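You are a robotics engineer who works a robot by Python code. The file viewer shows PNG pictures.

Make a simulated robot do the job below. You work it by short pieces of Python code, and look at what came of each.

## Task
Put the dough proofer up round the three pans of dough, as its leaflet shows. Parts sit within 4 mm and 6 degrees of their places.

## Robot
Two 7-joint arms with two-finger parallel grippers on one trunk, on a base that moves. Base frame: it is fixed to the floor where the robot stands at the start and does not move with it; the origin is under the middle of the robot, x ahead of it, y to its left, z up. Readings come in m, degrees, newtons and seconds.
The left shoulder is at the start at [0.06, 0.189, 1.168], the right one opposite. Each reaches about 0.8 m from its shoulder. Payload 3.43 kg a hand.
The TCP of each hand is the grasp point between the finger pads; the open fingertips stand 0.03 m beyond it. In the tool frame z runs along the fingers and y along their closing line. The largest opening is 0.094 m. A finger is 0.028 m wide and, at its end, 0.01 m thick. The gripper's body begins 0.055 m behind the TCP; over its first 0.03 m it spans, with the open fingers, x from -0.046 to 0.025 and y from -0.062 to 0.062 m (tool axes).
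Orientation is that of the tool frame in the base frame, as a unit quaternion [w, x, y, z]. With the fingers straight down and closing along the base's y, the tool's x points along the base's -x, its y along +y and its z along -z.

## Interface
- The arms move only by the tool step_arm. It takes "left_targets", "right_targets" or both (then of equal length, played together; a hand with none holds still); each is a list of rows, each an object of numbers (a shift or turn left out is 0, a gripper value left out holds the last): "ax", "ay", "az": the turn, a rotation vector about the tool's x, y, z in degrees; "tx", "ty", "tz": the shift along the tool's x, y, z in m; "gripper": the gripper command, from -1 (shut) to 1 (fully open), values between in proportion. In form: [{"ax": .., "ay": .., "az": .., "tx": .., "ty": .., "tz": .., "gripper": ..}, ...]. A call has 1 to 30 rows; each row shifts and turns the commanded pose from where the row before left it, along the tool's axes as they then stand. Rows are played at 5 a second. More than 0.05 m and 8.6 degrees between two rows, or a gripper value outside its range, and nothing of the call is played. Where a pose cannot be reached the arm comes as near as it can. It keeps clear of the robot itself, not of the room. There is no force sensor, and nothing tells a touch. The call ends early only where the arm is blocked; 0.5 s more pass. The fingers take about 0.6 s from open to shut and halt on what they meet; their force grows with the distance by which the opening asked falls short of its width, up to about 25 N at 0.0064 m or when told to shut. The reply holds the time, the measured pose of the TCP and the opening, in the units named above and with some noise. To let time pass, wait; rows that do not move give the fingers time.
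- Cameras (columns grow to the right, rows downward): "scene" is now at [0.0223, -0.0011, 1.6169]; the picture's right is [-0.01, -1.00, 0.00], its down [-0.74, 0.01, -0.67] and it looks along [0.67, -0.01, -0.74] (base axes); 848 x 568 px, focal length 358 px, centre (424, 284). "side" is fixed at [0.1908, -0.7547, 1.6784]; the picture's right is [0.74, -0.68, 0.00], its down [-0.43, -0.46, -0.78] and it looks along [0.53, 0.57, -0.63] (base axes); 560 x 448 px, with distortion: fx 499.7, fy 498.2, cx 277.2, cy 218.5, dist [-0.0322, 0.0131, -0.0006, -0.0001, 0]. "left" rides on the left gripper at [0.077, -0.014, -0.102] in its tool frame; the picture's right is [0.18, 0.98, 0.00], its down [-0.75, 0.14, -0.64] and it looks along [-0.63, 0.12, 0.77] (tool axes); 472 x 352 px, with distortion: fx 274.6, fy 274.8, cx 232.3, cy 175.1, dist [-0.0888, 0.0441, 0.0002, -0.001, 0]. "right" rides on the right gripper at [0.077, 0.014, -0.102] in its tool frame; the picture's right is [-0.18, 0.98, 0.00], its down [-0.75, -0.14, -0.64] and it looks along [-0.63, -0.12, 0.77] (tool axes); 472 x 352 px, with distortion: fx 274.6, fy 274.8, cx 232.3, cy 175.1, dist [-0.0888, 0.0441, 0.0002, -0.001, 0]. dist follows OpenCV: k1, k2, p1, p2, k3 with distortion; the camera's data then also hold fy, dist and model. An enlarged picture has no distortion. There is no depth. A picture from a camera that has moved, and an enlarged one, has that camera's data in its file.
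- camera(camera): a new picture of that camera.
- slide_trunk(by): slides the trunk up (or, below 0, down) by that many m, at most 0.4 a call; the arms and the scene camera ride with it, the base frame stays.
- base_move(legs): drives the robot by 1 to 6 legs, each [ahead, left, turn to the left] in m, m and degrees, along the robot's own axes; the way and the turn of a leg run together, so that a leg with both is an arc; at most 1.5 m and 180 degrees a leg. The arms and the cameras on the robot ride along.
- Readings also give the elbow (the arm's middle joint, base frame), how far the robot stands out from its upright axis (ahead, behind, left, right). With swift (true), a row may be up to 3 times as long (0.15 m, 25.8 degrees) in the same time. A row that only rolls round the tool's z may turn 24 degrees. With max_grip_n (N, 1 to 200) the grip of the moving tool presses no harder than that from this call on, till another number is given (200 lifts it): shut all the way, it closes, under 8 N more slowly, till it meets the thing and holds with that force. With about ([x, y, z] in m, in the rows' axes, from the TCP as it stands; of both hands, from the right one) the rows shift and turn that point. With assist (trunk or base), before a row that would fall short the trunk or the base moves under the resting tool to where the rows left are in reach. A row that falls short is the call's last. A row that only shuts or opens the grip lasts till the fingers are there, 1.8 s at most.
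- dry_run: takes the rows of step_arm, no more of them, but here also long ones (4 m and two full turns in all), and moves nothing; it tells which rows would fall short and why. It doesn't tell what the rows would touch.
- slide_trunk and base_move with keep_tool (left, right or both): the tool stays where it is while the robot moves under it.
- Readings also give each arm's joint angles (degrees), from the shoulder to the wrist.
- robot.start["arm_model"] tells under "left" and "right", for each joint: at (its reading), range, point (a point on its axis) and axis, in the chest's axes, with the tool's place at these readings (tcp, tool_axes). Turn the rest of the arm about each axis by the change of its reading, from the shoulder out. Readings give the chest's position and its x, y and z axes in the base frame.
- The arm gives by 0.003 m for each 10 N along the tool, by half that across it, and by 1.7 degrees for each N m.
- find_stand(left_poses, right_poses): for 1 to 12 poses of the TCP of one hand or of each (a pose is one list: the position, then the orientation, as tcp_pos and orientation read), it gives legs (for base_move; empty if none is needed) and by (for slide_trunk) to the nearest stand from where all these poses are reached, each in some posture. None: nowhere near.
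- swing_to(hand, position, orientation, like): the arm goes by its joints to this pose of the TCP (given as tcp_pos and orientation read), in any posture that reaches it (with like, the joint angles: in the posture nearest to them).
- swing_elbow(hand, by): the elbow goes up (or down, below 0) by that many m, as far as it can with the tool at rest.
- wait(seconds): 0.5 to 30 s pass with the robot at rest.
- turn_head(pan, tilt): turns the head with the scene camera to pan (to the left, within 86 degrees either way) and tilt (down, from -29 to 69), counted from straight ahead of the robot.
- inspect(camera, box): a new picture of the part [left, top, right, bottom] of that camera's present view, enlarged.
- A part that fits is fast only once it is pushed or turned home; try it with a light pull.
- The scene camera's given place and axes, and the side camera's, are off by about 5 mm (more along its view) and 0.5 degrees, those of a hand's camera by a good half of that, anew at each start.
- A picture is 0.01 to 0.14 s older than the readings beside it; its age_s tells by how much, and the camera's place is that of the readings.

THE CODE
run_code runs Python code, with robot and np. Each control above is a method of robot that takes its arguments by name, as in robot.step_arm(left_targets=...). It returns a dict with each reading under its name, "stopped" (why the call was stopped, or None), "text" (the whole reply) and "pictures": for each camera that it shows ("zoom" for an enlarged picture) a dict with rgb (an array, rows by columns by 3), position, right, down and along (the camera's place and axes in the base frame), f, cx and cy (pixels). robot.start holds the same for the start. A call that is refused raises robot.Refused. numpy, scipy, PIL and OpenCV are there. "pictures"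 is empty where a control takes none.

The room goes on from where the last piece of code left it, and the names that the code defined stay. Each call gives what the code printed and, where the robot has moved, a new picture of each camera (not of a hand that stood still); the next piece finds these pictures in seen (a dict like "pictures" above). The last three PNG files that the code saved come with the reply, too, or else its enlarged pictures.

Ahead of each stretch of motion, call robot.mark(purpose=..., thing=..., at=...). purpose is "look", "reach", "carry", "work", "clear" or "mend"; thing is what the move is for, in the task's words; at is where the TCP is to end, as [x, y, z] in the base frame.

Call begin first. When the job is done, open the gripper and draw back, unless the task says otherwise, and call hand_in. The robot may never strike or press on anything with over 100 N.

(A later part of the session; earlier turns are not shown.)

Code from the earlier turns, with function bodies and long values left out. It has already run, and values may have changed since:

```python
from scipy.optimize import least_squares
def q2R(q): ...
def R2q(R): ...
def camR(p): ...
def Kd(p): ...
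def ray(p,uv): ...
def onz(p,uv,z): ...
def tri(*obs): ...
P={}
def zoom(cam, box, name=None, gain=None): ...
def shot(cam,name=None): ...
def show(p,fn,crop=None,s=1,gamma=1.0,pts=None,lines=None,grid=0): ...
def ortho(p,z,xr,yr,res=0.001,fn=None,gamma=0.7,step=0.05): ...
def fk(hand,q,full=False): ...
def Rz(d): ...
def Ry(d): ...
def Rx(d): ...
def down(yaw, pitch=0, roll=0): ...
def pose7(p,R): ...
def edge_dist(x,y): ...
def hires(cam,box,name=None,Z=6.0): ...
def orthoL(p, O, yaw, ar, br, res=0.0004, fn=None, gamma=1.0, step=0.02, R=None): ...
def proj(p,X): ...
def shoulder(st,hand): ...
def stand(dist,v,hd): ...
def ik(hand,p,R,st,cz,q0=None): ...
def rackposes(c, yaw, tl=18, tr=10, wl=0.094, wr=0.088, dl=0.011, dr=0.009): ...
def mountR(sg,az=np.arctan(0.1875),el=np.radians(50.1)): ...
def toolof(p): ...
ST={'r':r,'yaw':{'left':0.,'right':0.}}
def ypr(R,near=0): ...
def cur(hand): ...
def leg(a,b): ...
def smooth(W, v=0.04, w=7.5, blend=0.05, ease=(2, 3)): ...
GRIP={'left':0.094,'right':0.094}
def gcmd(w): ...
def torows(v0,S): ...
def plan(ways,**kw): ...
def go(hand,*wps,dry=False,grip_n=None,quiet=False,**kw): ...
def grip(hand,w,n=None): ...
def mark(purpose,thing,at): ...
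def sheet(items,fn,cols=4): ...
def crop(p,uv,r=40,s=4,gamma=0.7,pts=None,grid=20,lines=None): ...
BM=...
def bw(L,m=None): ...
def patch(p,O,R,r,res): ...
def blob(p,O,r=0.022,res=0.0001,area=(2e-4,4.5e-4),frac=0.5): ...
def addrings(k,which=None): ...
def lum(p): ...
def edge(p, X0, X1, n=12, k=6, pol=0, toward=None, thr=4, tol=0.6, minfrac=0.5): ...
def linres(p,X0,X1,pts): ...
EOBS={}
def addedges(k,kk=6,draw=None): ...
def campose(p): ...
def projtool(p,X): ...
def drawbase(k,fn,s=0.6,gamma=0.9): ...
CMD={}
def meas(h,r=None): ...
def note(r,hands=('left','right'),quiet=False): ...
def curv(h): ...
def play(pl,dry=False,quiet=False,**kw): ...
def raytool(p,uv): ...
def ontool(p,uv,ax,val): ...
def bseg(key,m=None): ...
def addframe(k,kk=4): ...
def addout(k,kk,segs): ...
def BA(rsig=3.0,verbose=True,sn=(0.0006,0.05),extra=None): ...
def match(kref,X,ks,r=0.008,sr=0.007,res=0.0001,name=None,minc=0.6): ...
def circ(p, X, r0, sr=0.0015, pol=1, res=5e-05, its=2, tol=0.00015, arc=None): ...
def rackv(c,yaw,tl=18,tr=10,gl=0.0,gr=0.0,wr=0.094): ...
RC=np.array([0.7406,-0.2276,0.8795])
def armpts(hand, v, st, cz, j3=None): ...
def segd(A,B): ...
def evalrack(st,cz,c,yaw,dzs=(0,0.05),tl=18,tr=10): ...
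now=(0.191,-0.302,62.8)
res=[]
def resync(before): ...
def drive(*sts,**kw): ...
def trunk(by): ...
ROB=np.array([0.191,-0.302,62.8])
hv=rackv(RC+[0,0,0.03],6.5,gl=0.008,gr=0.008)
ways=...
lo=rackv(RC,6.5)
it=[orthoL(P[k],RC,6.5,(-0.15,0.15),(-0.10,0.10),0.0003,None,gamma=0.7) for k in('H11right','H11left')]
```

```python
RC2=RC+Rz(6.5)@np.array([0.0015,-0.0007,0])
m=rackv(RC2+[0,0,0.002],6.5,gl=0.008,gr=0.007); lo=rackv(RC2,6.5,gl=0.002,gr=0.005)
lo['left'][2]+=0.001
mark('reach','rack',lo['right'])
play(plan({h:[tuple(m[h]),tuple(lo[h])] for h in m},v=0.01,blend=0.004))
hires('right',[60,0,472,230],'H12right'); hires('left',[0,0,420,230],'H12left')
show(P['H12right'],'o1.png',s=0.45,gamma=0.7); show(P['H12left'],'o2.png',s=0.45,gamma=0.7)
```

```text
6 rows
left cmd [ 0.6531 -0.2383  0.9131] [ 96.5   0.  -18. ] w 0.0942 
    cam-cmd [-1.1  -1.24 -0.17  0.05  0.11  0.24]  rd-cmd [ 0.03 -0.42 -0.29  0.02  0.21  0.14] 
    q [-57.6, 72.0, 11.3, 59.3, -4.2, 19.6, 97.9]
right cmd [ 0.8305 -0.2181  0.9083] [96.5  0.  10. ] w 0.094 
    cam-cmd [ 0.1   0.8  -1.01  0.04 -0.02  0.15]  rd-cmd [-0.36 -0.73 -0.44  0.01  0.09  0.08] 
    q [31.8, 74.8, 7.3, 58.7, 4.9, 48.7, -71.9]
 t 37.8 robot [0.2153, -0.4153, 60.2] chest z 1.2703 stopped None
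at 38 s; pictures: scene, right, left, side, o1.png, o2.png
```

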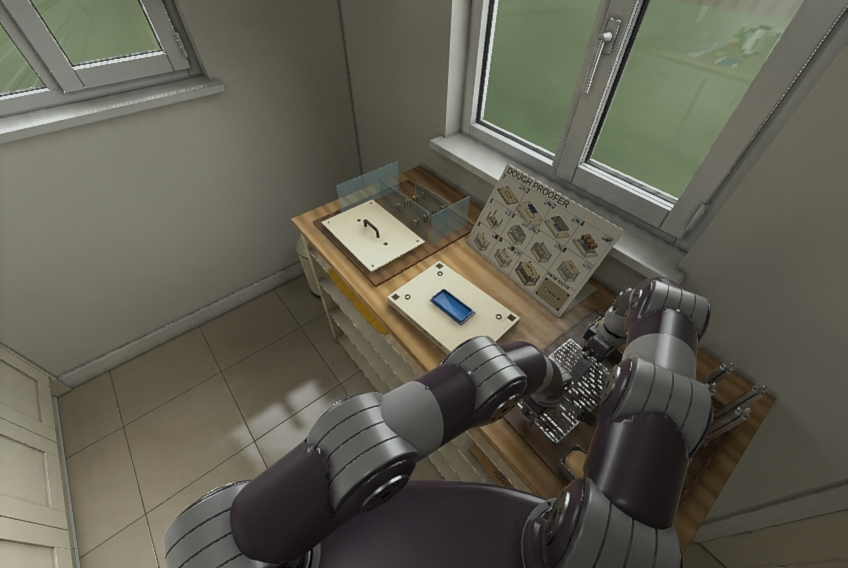

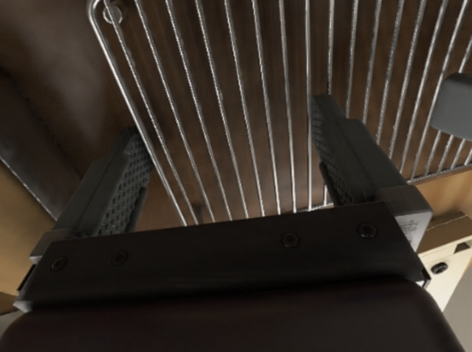

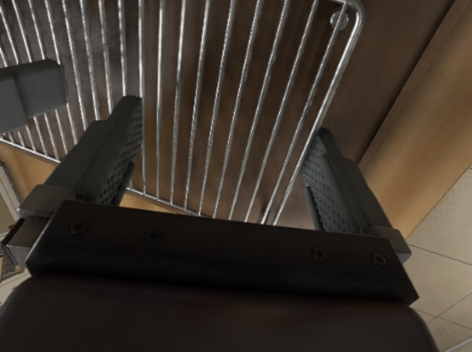

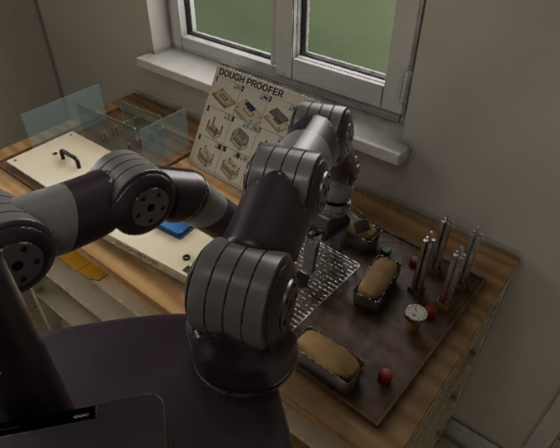

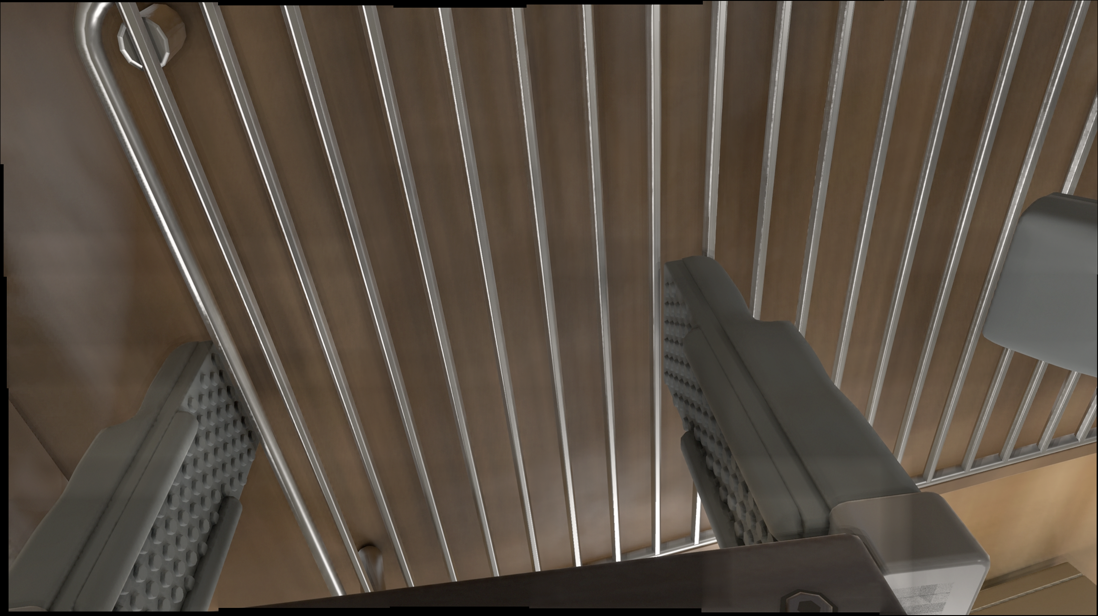

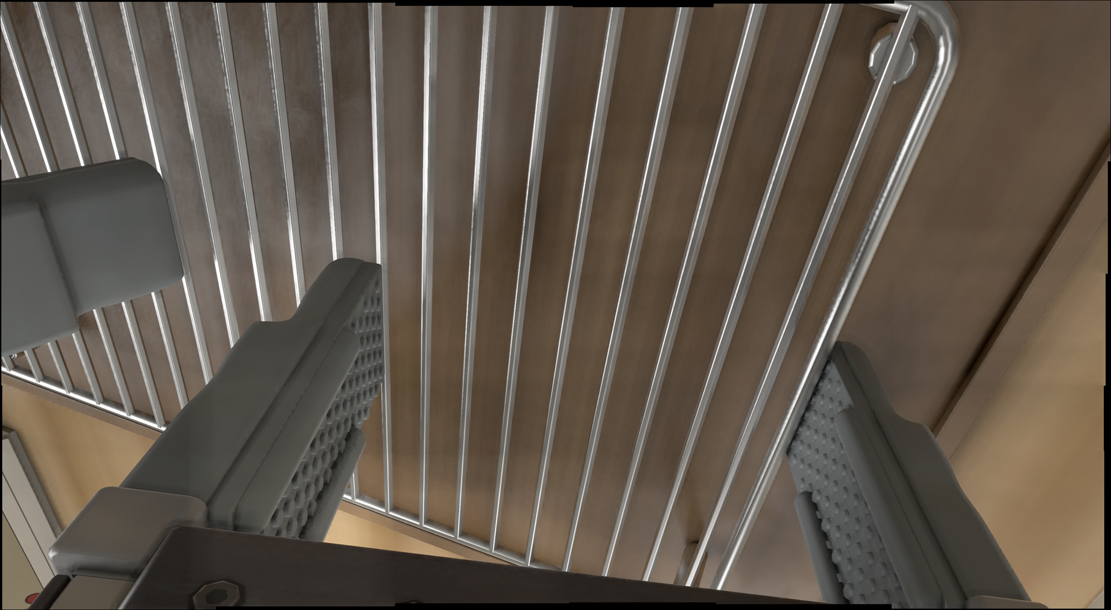

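```python
mark('work','rack',CMD['right'])
r=grip('right',0.060,n=6); note(r)
print(r['text'])
```

```text
right cmd [ 0.8305 -0.2181  0.9083] [96.5  0.  10. ] w 0.0748 
    cam-cmd [ 1.91  1.35 -2.16 -0.05 -0.18 -0.44]  rd-cmd [ 2.34  0.77 -0.04  0.01 -0.1  -0.41] 
    q [31.7, 74.7, 7.2, 58.5, 4.4, 48.4, -71.3]
 t 43.0 robot [0.2153, -0.4153, 60.2] chest z 1.2704 stopped None
left cmd [ 0.6531 -0.2383  0.9131] [ 96.5   0.  -18. ] w 0.0942 
    cam-cmd [-1.31 -1.81 -1.42  0.05  0.15  0.87]  rd-cmd [-3.17 -1.42 -2.39  0.07  0.07  0.81] 
    q [-57.6, 72.0, 11.3, 59.4, -4.1, 20.1, 97.8]
right cmd [ 0.8305 -0.2181  0.9083] [96.5  0.  10. ] w 0.0748 
    cam-cmd [ 1.91  1.35 -2.16 -0.05 -0.18 -0.44]  rd-cmd [ 2.34  0.77 -0.04  0.01 -0.1  -0.41] 
    q [31.7, 74.7, 7.2, 58.5, 4.4, 48.4, -71.3]
 t 43.0 robot [0.2153, -0.4153, 60.2] chest z 1.2704 stopped None
time: 43.0
left_tcp_pos: [0.6499, -0.2397, 0.9107]
left_orientation: [-0.112, 0.738, -0.658, 0.099]
left_width: 0.0942
left_joint angles: [-57.6, 72.0, 11.3, 59.4, -4.1, 20.1, 97.8]
left_elbow: [0.3952, -0.2544, 1.3045]
right_tcp_pos: [0.8328, -0.2173, 0.9083]
right_orientation: [0.063, 0.744, -0.664, -0.055]
right_width: 0.0748
right_joint angles: [31.7, 74.7, 7.2, 58.5, 4.4, 48.4, -71.3]
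right_elbow: [0.6885, -0.3097, 1.2984]
right joints allow a turn about the tool's z of: [240.0, -100.0]
trunk travel left (down, up): [-0.842, 0.148]
robot x, y, heading: [0.2153, -0.4153, 60.2]
stands out: [0.554, 0.255, 0.276, 0.515]
chest position: [0.2203, -0.4141, 1.2704]
chest axes: [[0.5001, 0.866, -0.002], [-0.866, 0.5001, 0.0024], [0.0031, 0.0005, 1.0]]
head pan, tilt: [-0.7, 48.0]
at 44 s; pictures: scene, right, side
```

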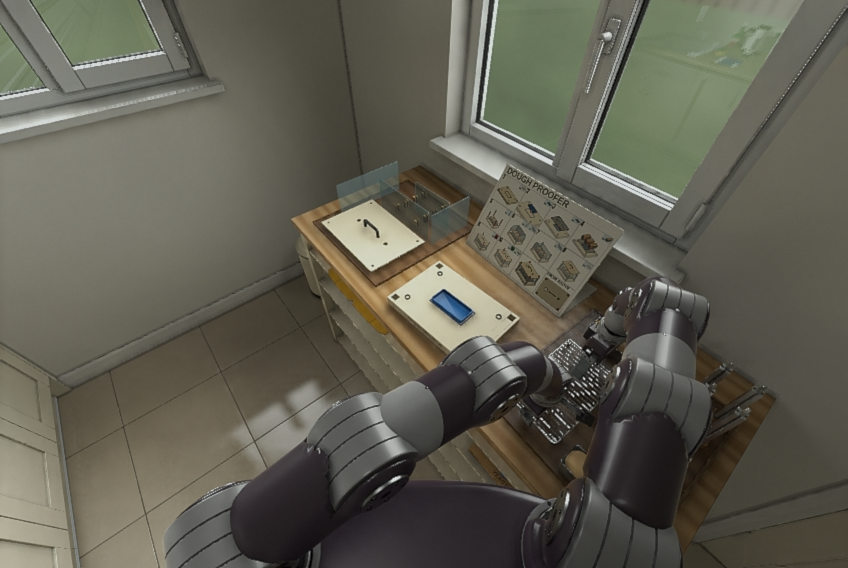

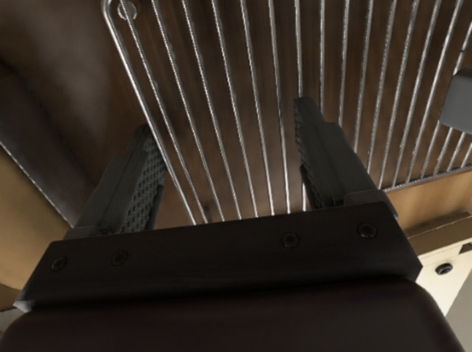

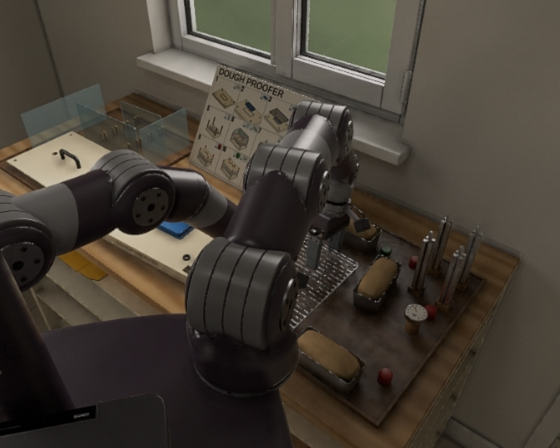

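```python
RK={h:CMD[h].copy() for h in CMD}; RK0=RC2.copy()
def rackmove(c,yaw):
    out={}
    for h in RK:
        out[h]=tuple(np.r_[np.array(c)+Rz(yaw-6.5)@(RK[h][:3]-RK0),RK[h][3]+yaw-6.5,RK[h][4:6]])
    return out
tgt=rackmove(bw([0,0,0.0205]),BM['yaw']-90)
mark('carry','rack',tgt['right'])
w=rackmove(RK0+[0,0,0.035],6.5)
pl=plan({h:[w[h]] for h in w},v=0.008)
r=play(pl,dry=True)
if 'every row' in r['text']:
    play(pl)
    hires('right',[60,0,472,230],'H13right'); hires('left',[0,0,420,230],'H13left')
    it=[orthoL(P[k],RK0+[0,0,0.034],6.5,(-0.15,0.15),(-0.10,0.10),0.0003,None,gamma=0.7) for k in('H13right','H13left')]
    sheet(it,'o1.png',2)
```

```text
7 rows; dry: every row is in reach
7 rows
left cmd [ 0.6531 -0.2383  0.9481] [ 96.5   0.  -18. ] w 0.0942 
    cam-cmd [-3.22 -0.51 -1.63 -0.15  0.23  0.96]  rd-cmd [-2.87 -0.62 -2.29 -0.09  0.1   0.8 ] 
    q [-57.5, 66.1, 11.8, 63.5, -3.7, 21.4, 97.1]
right cmd [ 0.8305 -0.2181  0.9433] [96.5  0.  10. ] w 0.0733 
    cam-cmd [ 2.1  -0.18 -0.59  0.01  0.18 -0.69]  rd-cmd [ 1.54  0.07  0.26 -0.09  0.2  -0.59] 
    q [31.9, 68.6, 7.9, 63.0, 4.7, 49.0, -71.7]
 t 45.9 robot [0.2153, -0.4153, 60.2] chest z 1.2704 stopped None
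at 59 s; pictures: scene, right, left, side, o1.png
```

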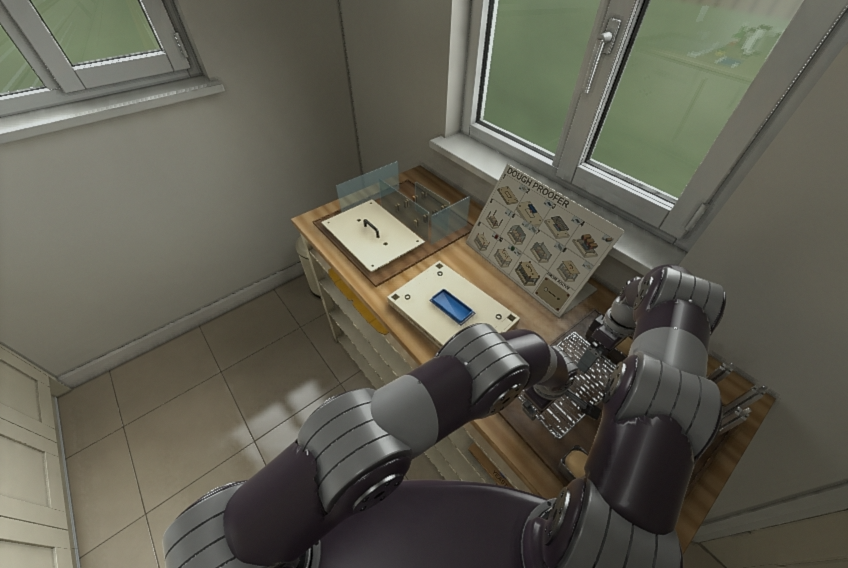

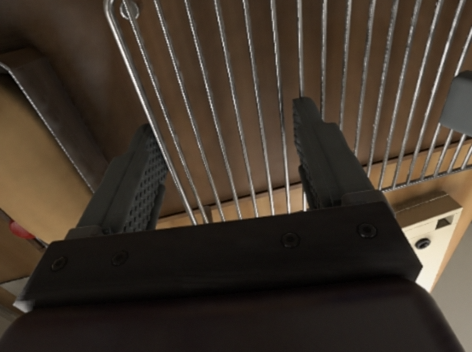

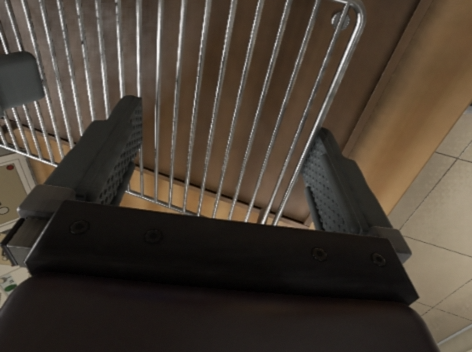

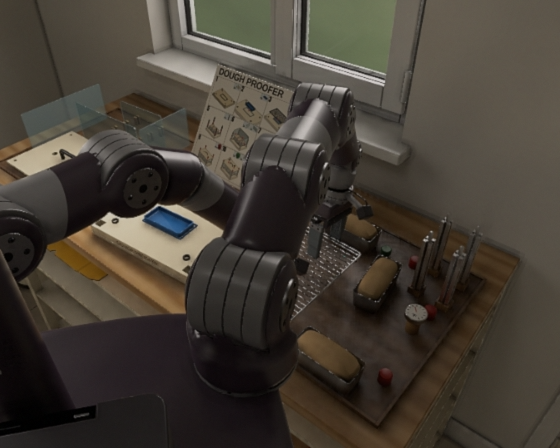

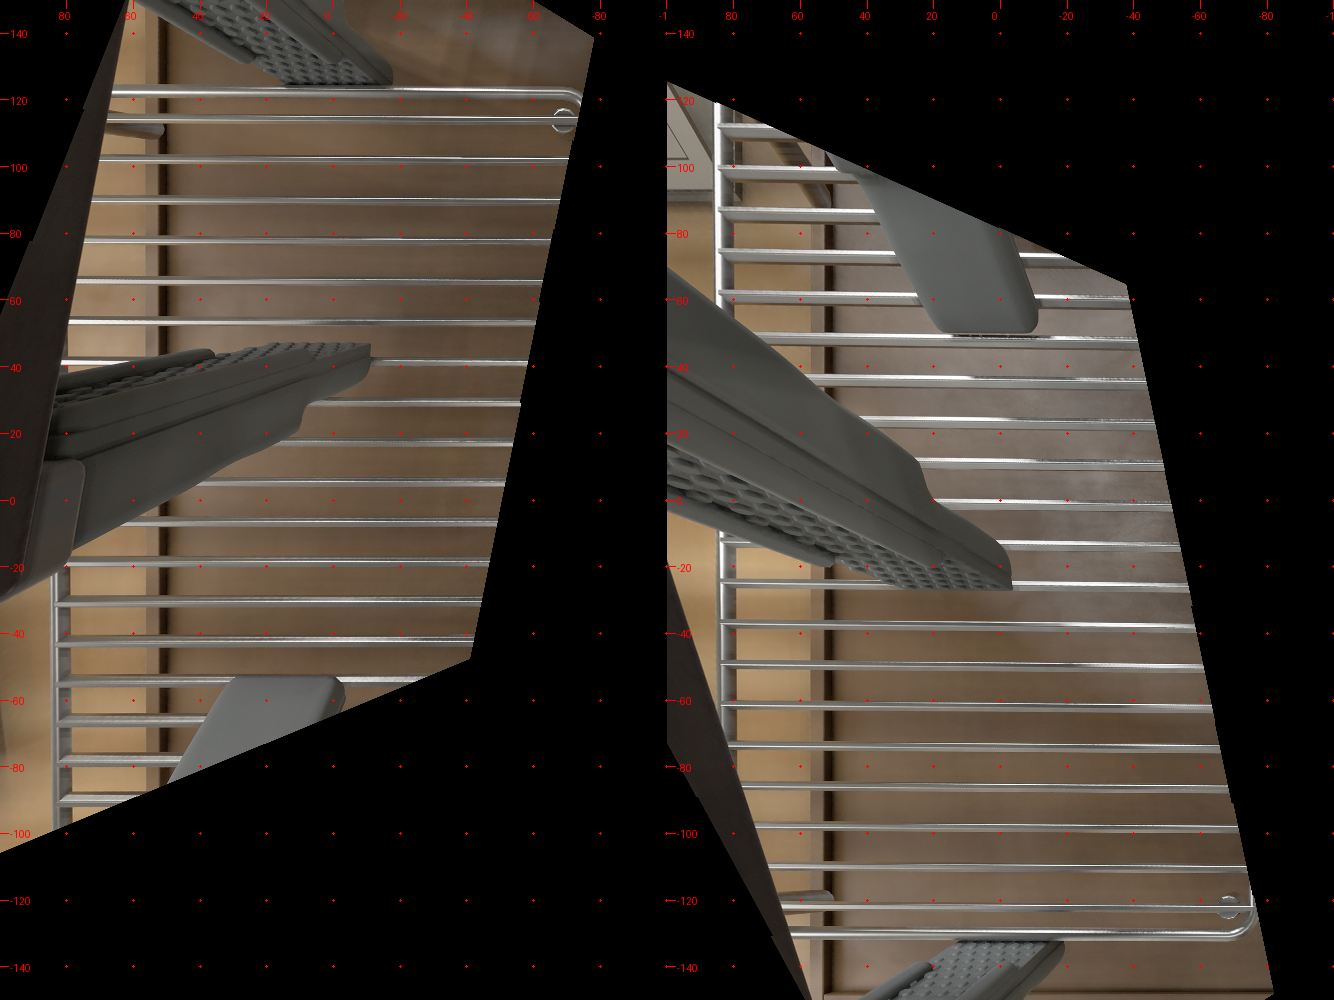

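```python
def drive(*sts,ref=None,**kw):
    a=ROB.copy(); h0=a[2]; L=[]
    for b in sts: L.append(leg(a,b)); a=b
    M0={h:meas(h) for h in CMD}
    r=robot.base_move(legs=L,**kw); ST['r']=r
    bef=sts[-1][2]-h0; A=[];B=[];dy=[]
    for h in CMD:
        m1=meas(h)
        for i in(0,1):
            src=M0[h][i] if ref=='meas' else CMD[h]
            A.append(src[:3]); B.append(m1[i][:3]); dy.append((m1[i][3]-src[3]-bef+180)%360-180+bef)
    dy=float(np.mean(dy)); t=(np.array(B)-np.array(A)@Rz(dy).T).mean(0)
    for h in CMD: CMD[h][:3]=Rz(dy)@CMD[h][:3]+t; CMD[h][3]+=dy
    note(r); c=r['chest position']; ax=r['chest axes'][0]
    ROB[:]=[c[0],c[1],np.degrees(np.arctan2(ax[1],ax[0]))]
    print(' ROB',ROB,'edge dist',round(edge_dist(*ROB[:2]),4),'stands out',r['stands out']); return r
def racknow():
    yaw=CMD['right'][3]-90; return CMD['right'][:3]-Rz(yaw-6.5)@(RK['right'][:3]-RK0),yaw
def rackpath(*wps,**kw):
    c,yaw=racknow(); S=smooth([np.r_[c,yaw,0,0,0]]+[np.r_[w[0],w[1],0,0,0] for w in wps],**kw)
    return {h:(np.r_[CMD[h],GRIP[h]],np.array([np.r_[rackmove(s[:3],s[3])[h],GRIP[h]] for s in S])) for h in CMD}
trunk(0.045)
drive(stand(0.30,-0.03,13.4),ref='meas')
c,yaw=racknow(); print(c,yaw)
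TR=bw([0,0,0])+Rz(BM['yaw'])@np.array([0,-0.004,0])
pl=rackpath((np.r_[TR[:2],c[2]],BM['yaw']-90),(np.r_[TR[:2],0.925],BM['yaw']-90),v=0.022,w=3,blend=0.02)
r=play(pl,dry=True)
```

```text
left cmd [ 0.6531 -0.2383  0.9931] [ 96.5   0.  -18. ] w 0.0942 
    cam-cmd [-3.07 -1.2  -0.95 -0.09  0.25  1.12]  rd-cmd [-3.27 -1.52 -2.19 -0.    0.18  1.05] 
    q [-57.6, 67.2, 9.7, 64.7, -3.8, 21.2, 97.3]
right cmd [ 0.8305 -0.2181  0.9883] [96.5  0.  10. ] w 0.0734 
    cam-cmd [ 2.87 -0.75 -0.71 -0.24  0.23 -0.61]  rd-cmd [ 1.14 -1.43 -0.44 -0.08  0.13 -0.5 ] 
    q [31.9, 68.4, 8.8, 62.3, 4.7, 49.1, -71.6]
 t 61.9 robot [0.2153, -0.4153, 60.2] chest z 1.3161 stopped None
left cmd [ 0.6065 -0.1996  0.9933] [ 49.7   0.  -18. ] w 0.0942 
    cam-cmd [-2.81  2.41 -1.84 -0.16  0.18  0.98]  rd-cmd [-4.63 -0.37 -1.34 -0.15  0.28  1.02] 
    q [-57.7, 67.2, 9.7, 64.7, -3.9, 21.2, 97.4]
right cmd [ 0.7427 -0.3151  0.9886] [49.7  0.  10. ] w 0.0733 
    cam-cmd [ 1.02 -1.35 -2.66 -0.04  0.23 -0.64]  rd-cmd [ 0.32 -3.09  0.11 -0.15  0.38 -0.7 ] 
    q [32.0, 68.4, 8.8, 62.3, 4.7, 49.2, -71.7]
 t 77.9 robot [0.1774, -0.0008, 13.3] chest z 1.3168 stopped None
 ROB [ 0.1808 -0.007  13.2553] edge dist 0.3021 stands out [0.55, 0.263, 0.274, 0.519]
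[ 0.6749 -0.2576  0.9597] -40.30281828391054
21 rows; dry: every row is in reach
at 79 s; pictures: scene, right, left, side
```

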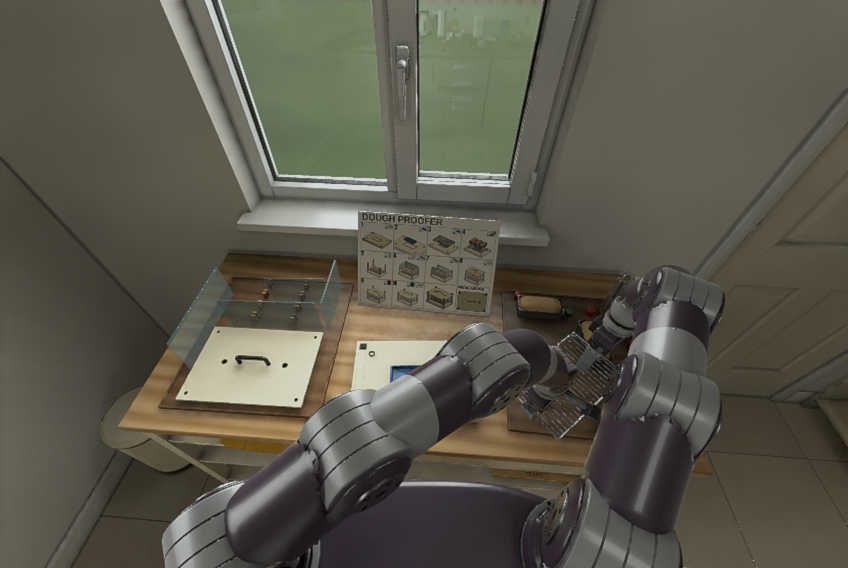

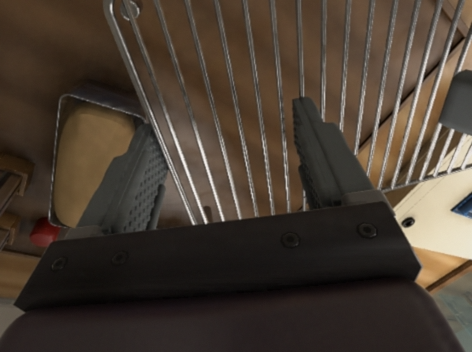

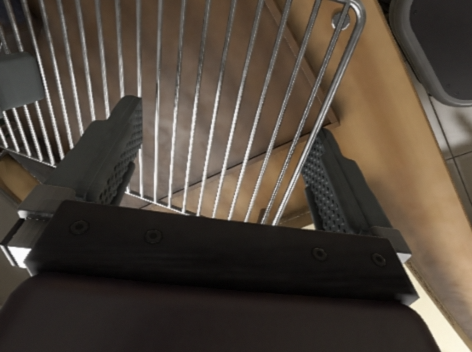

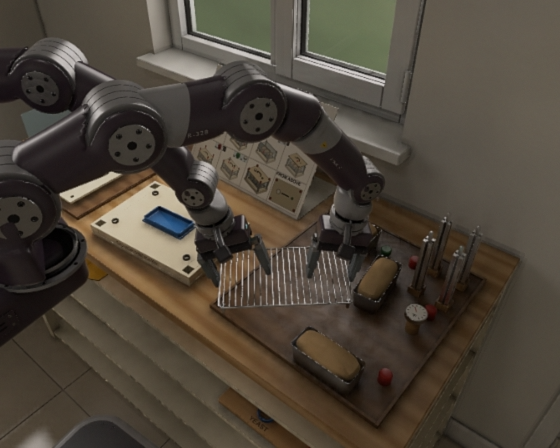

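```python
mark('carry','rack',tgt['right'])
play(pl)
def near(cam,X,r,name):
    p=shot(cam); u=proj(p,X); lo=u.min(0)-r; hi=u.max(0)+r
    return hires(cam,[lo[0],lo[1],hi[0],hi[1]],name)
near('scene',bw([[a*0.08,b*0.15,z] for a in(-1,1) for b in(-1,1) for z in(0,0.04)]),5,'H14scene')
near('side',bw([[a*0.08,b*0.15,z] for a in(-1,1) for b in(-1,1) for z in(0,0.04)]),5,'H14side')
show(P['H14scene'],'o1.png',s=1.3,gamma=0.8,grid=100); show(P['H14side'],'o2.png',s=1.3,gamma=0.8,grid=100)
```

```text
21 rows
left cmd [0.6179 0.2047 0.9586] [ 13.41   0.   -18.  ] w 0.0942 
    cam-cmd [-3.94  6.79  0.6   0.06 -0.27  0.62]  rd-cmd [-1.95  4.74  1.91  0.15 -0.21  0.66] 
    q [-2.9, 41.8, 54.6, 56.9, 35.6, 30.8, -28.3]
right cmd [0.6594 0.031  0.9538] [13.41  0.   10.  ] w 0.0726 
    cam-cmd [-3.03 -0.42 -0.94  0.16 -0.16 -0.43]  rd-cmd [-2.76 -1.39 -1.44  0.2  -0.14 -0.51] 
    q [-10.6, 57.0, 21.6, 82.1, 28.5, 20.0, -16.6]
 t 83.8 robot [0.1774, -0.0008, 13.3] chest z 1.3156 stopped None
at 86 s; pictures: scene, right, left, side, o1.png, o2.png
```

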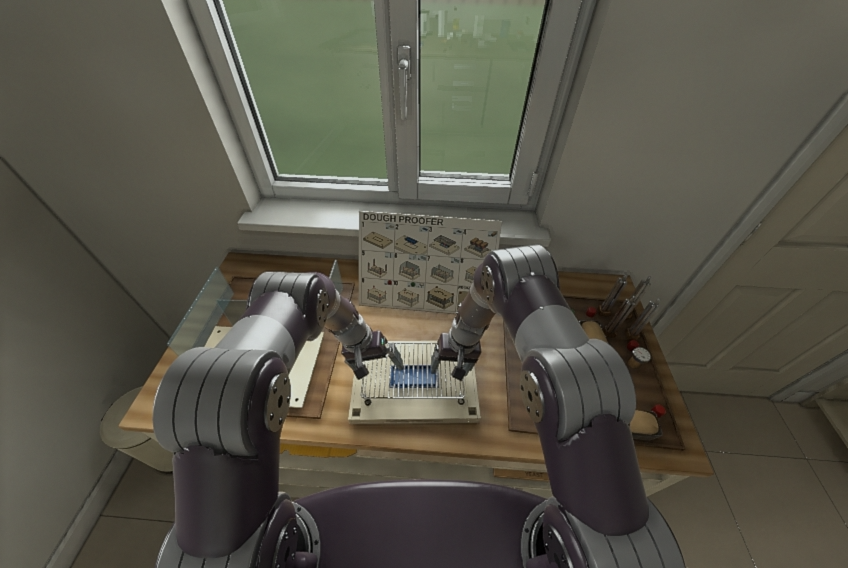

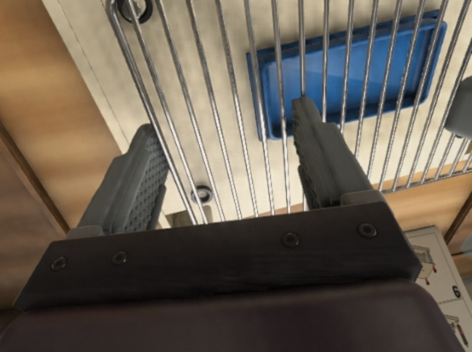

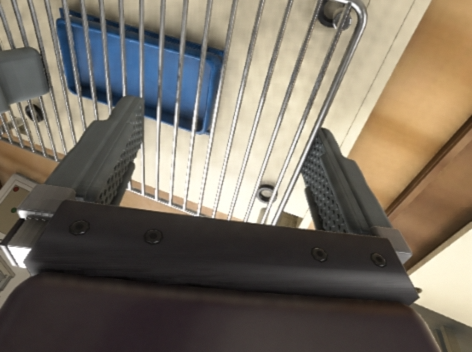

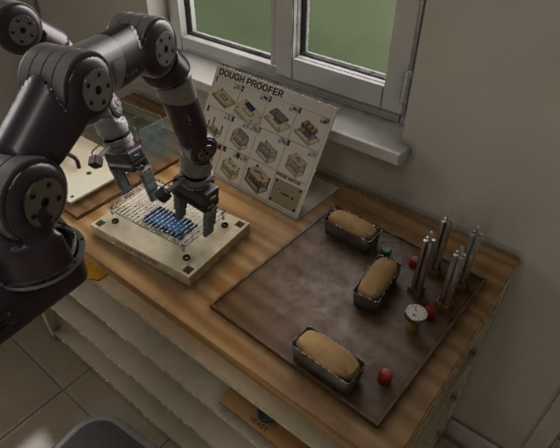

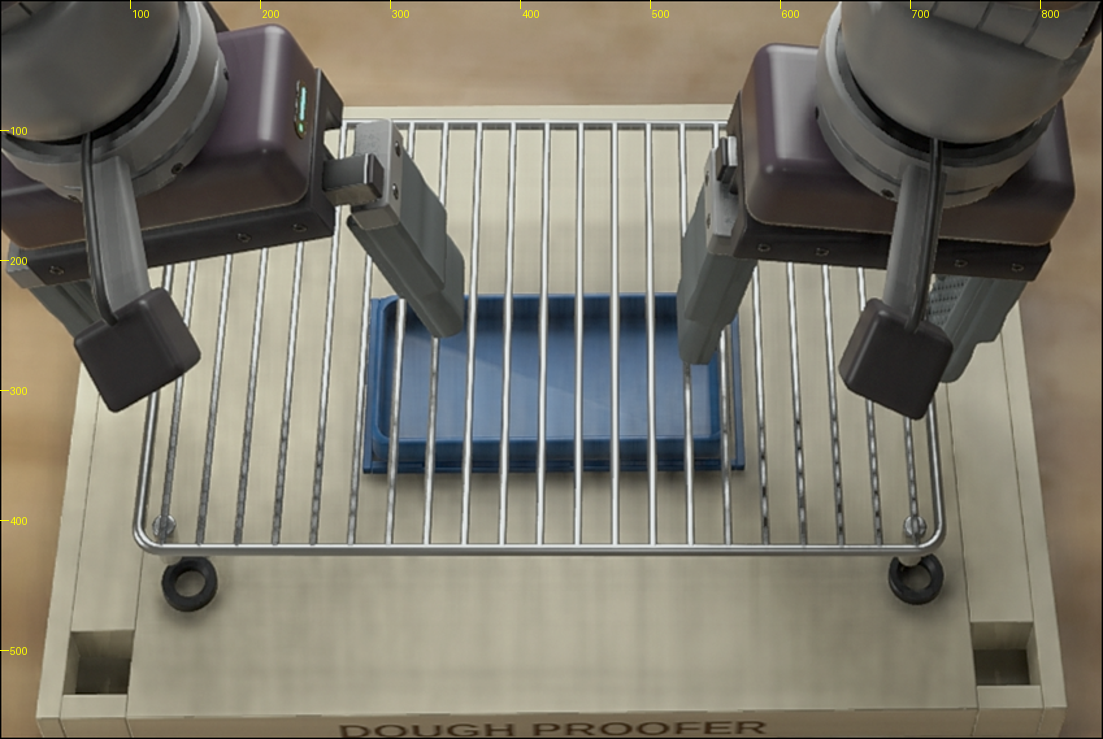

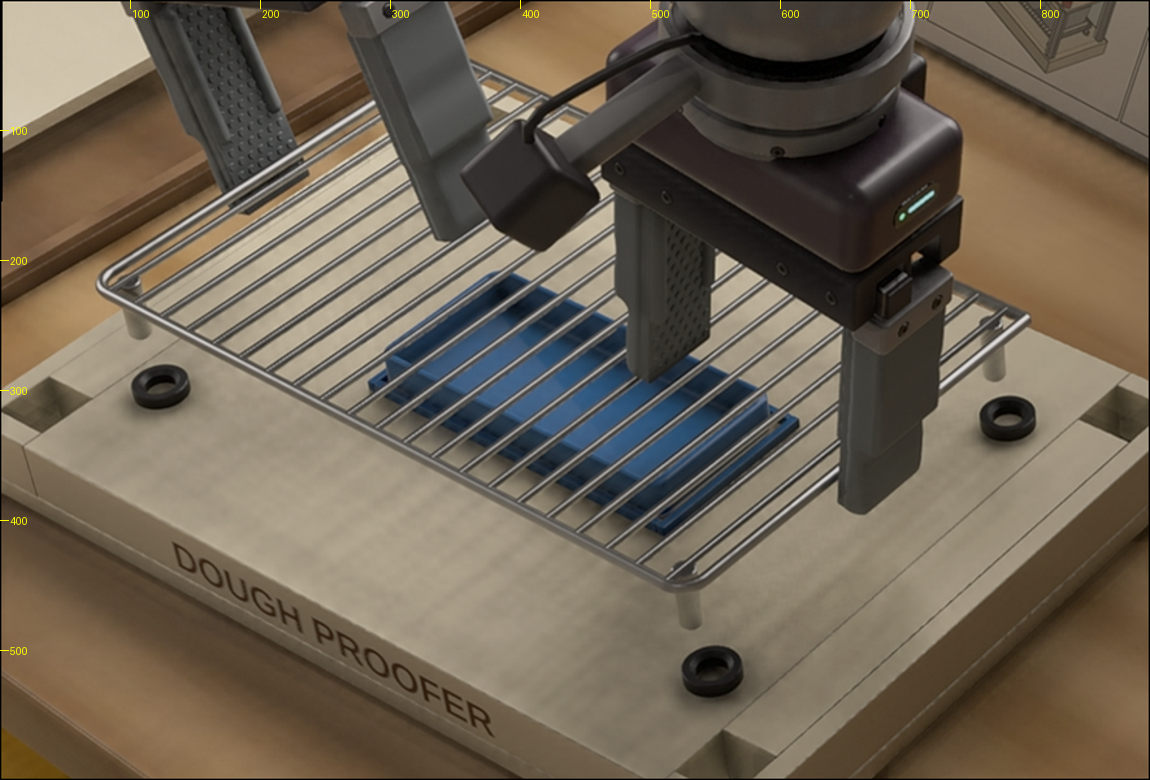

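```python
def refit(k,kk=6,sn=(0.001,0.06),E=None,only=('sock','out')):
    p=P[k]; p.setdefault('dn',np.zeros(6))
    for kq in(kk,2.5):
        E=[e for e in addedges(k,kq) if e[0][0] in only]; EOBS.pop(k)
        if not E: print(k,'no edges'); return
        def f(x):
            p['dn']=x; return np.r_[x/np.r_[[sn[0]]*3,[np.radians(sn[1])]*3],np.concatenate([linres(p,*bseg(key)[:2],e) for key,e in E])/0.5]
        o=least_squares(f,p['dn'],x_scale=0.001,loss='soft_l1'); f(o.x)
    print(k,len(E),'edges; dn',(o.x[:3]*1000).round(2),np.degrees(o.x[3:]).round(3),'med px',np.median(np.abs(o.fun[6:])*0.5).round(2)); p['E']=E
def bl(X): return (np.array(X)-bw([0,0,0]))@Rz(BM['yaw'])
refit('H14side'); refit('H14scene')
for n,u,w in[('FL',(125.3,404.5),(98,219.5)),('FR',(703.7,404.5),(525,438))]:
    X,e=tri((P['H14scene'],u),(P['H14side'],w)); print(n,(bl(X)*1000).round(1),e)
for z in(0.040,0.042,0.044): print(z,(bl(onz(P['H14side'],(760.5,247.5),BM['z']+z))*1000).round(1))
it=[orthoL(P[k],bw([a*0.07,b*0.118,0.042]),BM['yaw'],(-0.02,0.02),(-0.02,0.02),0.00012,None,gamma=0.8,step=0.005) for k in('H14scene','H14side') for a,b in[(-1,1),(-1,-1),(1,-1),(1,0)]]
sheet(it,'o1.png',4)
```

```text
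H14side 8 edges; dn [ 0.03  0.17 -0.14] [-0.003 -0.006  0.001] med px 0.13
H14scene 15 edges; dn [-0.03 -0.21  0.12] [-0.025  0.026 -0.016] med px 0.24
FL [-69.  122.2  42. ] [0.0005 0.0005]
FR [ -71.6 -114.3   42.7] [0.0003 0.0003]
0.04 [  69.7 -113.5   40. ]
0.042 [  67.9 -115.2   42. ]
0.044 [  66.  -116.9   44. ]
at 86 s; pictures: o1.png
```

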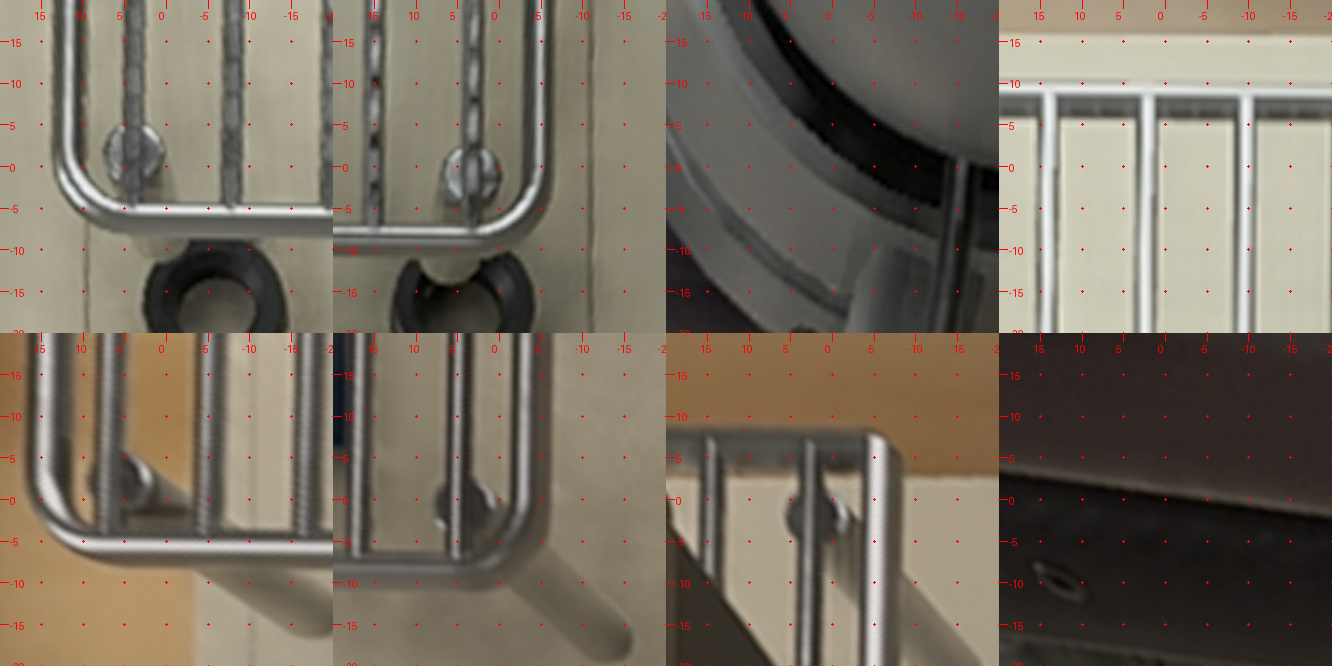

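```python
c,yaw=racknow(); c2=c+Rz(BM['yaw'])@np.array([0.0003,-0.0032,0])
pl=rackpath((c2+[0,0,-0.010],yaw+0.63),(c2+[0,0,-0.0232],yaw+0.63),v=0.004,w=1,blend=0.003)
mark('carry','rack',pl['right'][1][-1])
play(pl)
near('side',bw([[a*0.08,b*0.15,z] for a in(-1,1) for b in(-1,1) for z in(0,0.04)]),5,'H15side')
near('scene',bw([[a*0.08,b*0.15,z] for a in(-1,1) for b in(-1,1) for z in(0,0.04)]),5,'H15scene')
show(P['H15scene'],'o1.png',s=1.3,gamma=0.8,grid=100); show(P['H15side'],'o2.png',s=1.3,gamma=0.8,grid=100)
```

```text
9 rows
left cmd [0.618  0.2014 0.9354] [ 14.04   0.   -18.  ] w 0.0942 
    cam-cmd [-1.91  5.01  1.28 -0.18 -0.1   0.8 ]  rd-cmd [-3.33  5.32  0.71 -0.23 -0.12  0.74] 
    q [-3.6, 46.0, 54.5, 54.1, 37.0, 29.2, -28.9]
right cmd [0.6613 0.0282 0.9306] [14.04  0.   10.  ] w 0.0724 
    cam-cmd [-2.41 -1.37  1.34 -0.02 -0.1  -0.59]  rd-cmd [-2.04 -0.88  1.26 -0.08 -0.11 -0.51] 
    q [-10.0, 60.7, 21.8, 78.9, 28.8, 19.5, -17.9]
 t 88.1 robot [0.1774, -0.0008, 13.3] chest z 1.315 stopped None
at 90 s; pictures: scene, right, left, side, o1.png, o2.png
```

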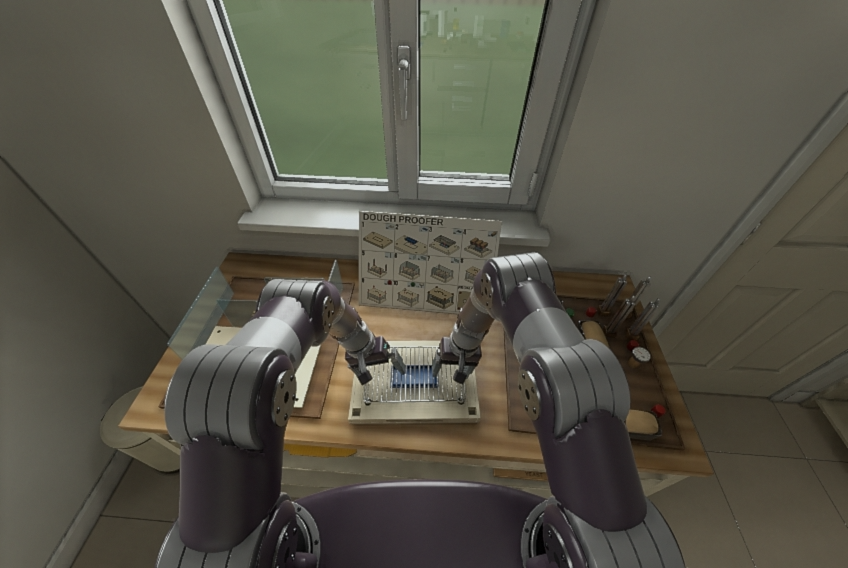

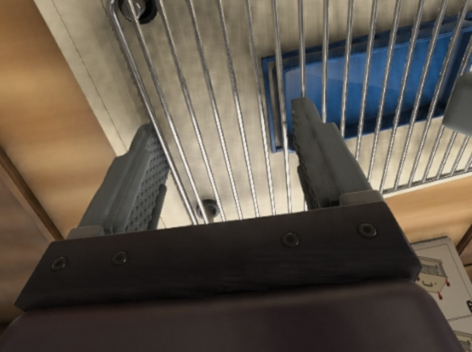

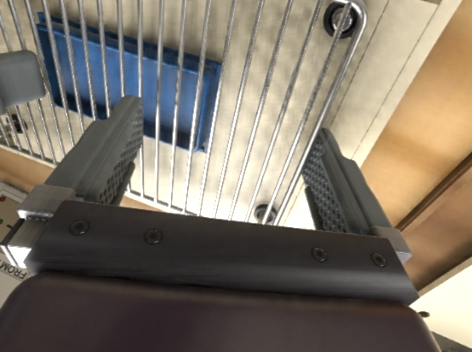

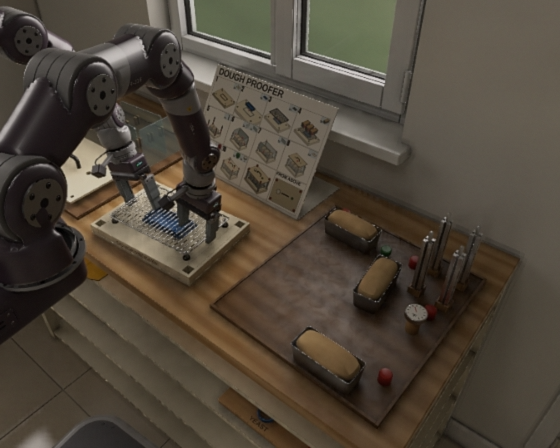

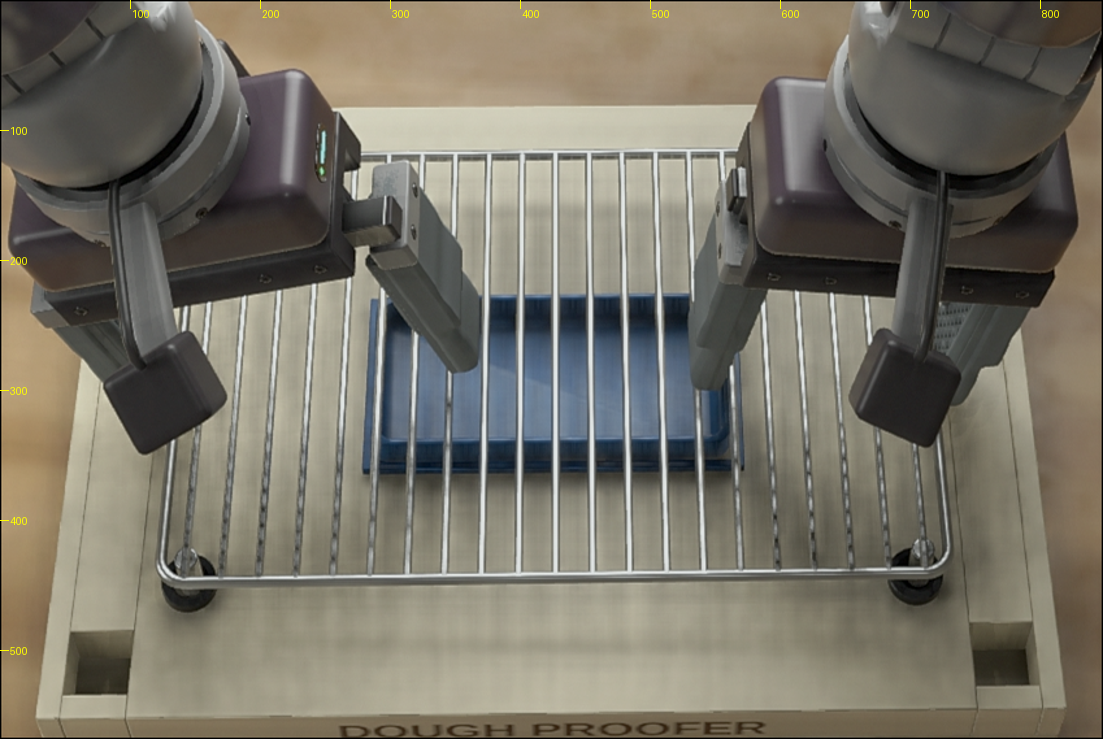

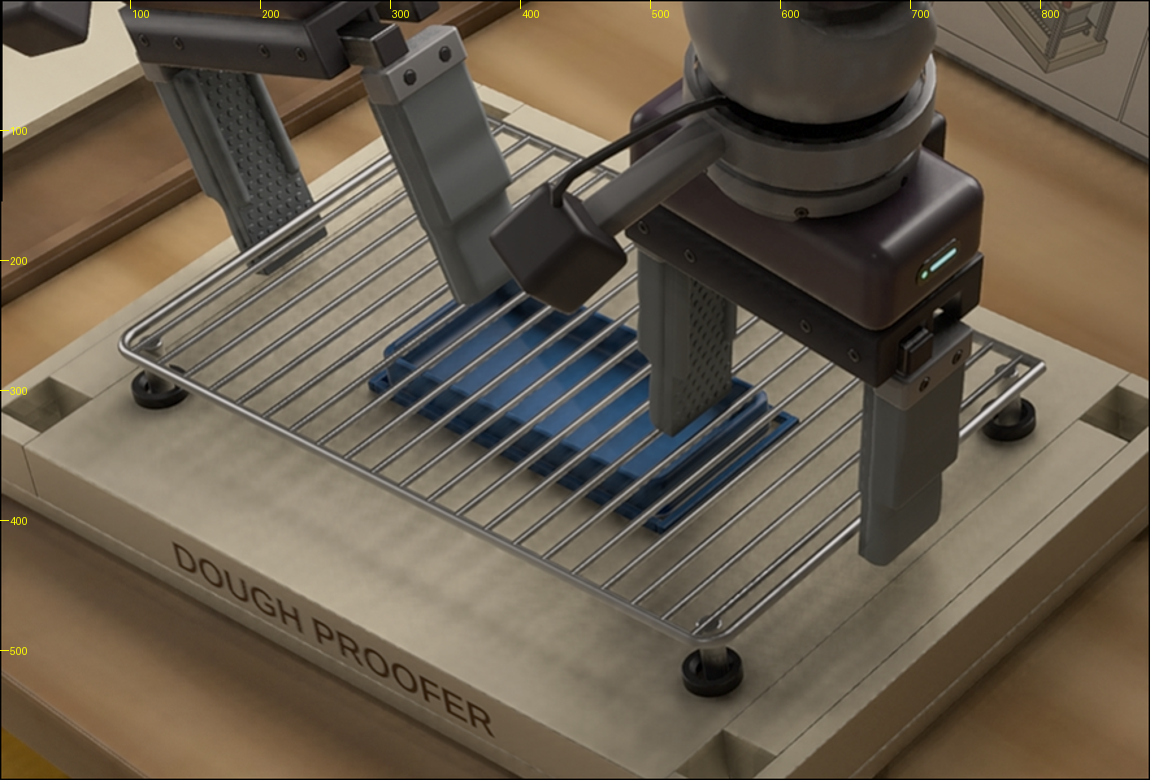

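```python
refit('H15side'); refit('H15scene')
for n,u,w in[('FL',(187/1.3,559/1.3),(150/1.3,345/1.3)),('FR',(922/1.3,552/1.3),(708/1.3,624/1.3))]:
    X,e=tri((P['H15scene'],u),(P['H15side'],w)); print(n,(bl(X)*1000).round(1),e)
it=[crop(P['H15side'],u,r=40,s=4) for u in[(120,285),(547,500),(776,310)]]
sheet(it,'o1.png',3)
```

```text
H15side 8 edges; dn [ 0.06  0.3  -0.13] [-0.005 -0.    -0.004] med px 0.13
H15scene 15 edges; dn [-0.15 -0.17  0.16] [-0.03   0.022 -0.002] med px 0.19
FL [-70.4 116.7  21. ] [0.0003 0.0003]
FR [ -70.1 -118.9   21.7] [0.0003 0.0003]
at 90 s; pictures: o1.png
```

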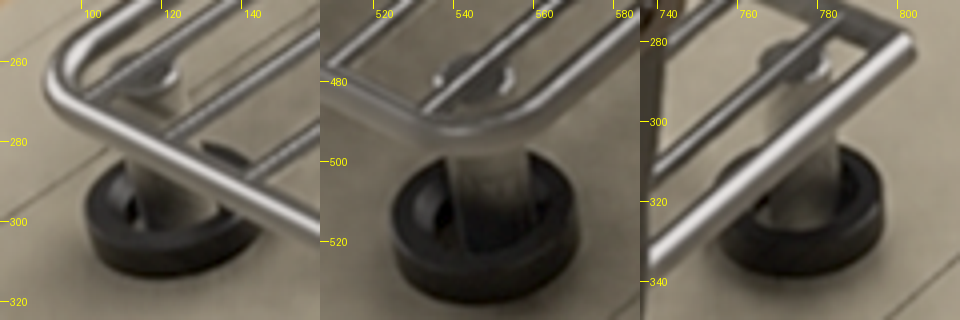

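```python
Bv=Rz(BM['yaw'])[:,1]
mark('carry','rack',CMD['right'][:3]+[0,0,-0.0015])
L=CMD['left'][:3]; Rr=CMD['right'][:3]
play(plan({'left':[tuple(L+Bv*0.0024+[0,0,-0.0015])],'right':[tuple(Rr+Bv*0.0005+[0,0,-0.0015])]},v=0.001,ease=(0,0)),max_grip_n=2,quiet=True)
L=CMD['left'][:3]; Rr=CMD['right'][:3]
mark('clear','rack',Rr+[0,0,0.06])
pl=plan({'left':[tuple(L+Bv*0.005)],'right':[tuple(Rr-Bv*0.001)+(None,None,None,0.094)]},v=0.002,ease=(0,0)); pl['right'][1][:,6]=0.094
play(pl,max_grip_n=14)
```

```text
3 rows
left cmd [0.6163 0.2086 0.9339] [ 14.04   0.   -18.  ] w 0.0942 
    cam-cmd [-2.47 -0.75  0.47 -0.04 -0.25  0.11]  rd-cmd [-2.81  0.62  0.31 -0.12 -0.21  0.18] 
    q [-2.9, 46.1, 55.1, 53.6, 38.2, 29.7, -30.6]
right cmd [0.6615 0.0277 0.9291] [14.04  0.   10.  ] w 0.0942 
    cam-cmd [-2.1   1.19 -0.39  0.09 -0.08  0.06]  rd-cmd [-1.85  0.21  0.66  0.03 -0.02  0.17] 
    q [-9.9, 60.7, 22.5, 78.2, 30.8, 19.7, -20.2]
 t 94.2 robot [0.1774, -0.0008, 13.3] chest z 1.3149 stopped None
at 94 s; pictures: scene, right, side
```

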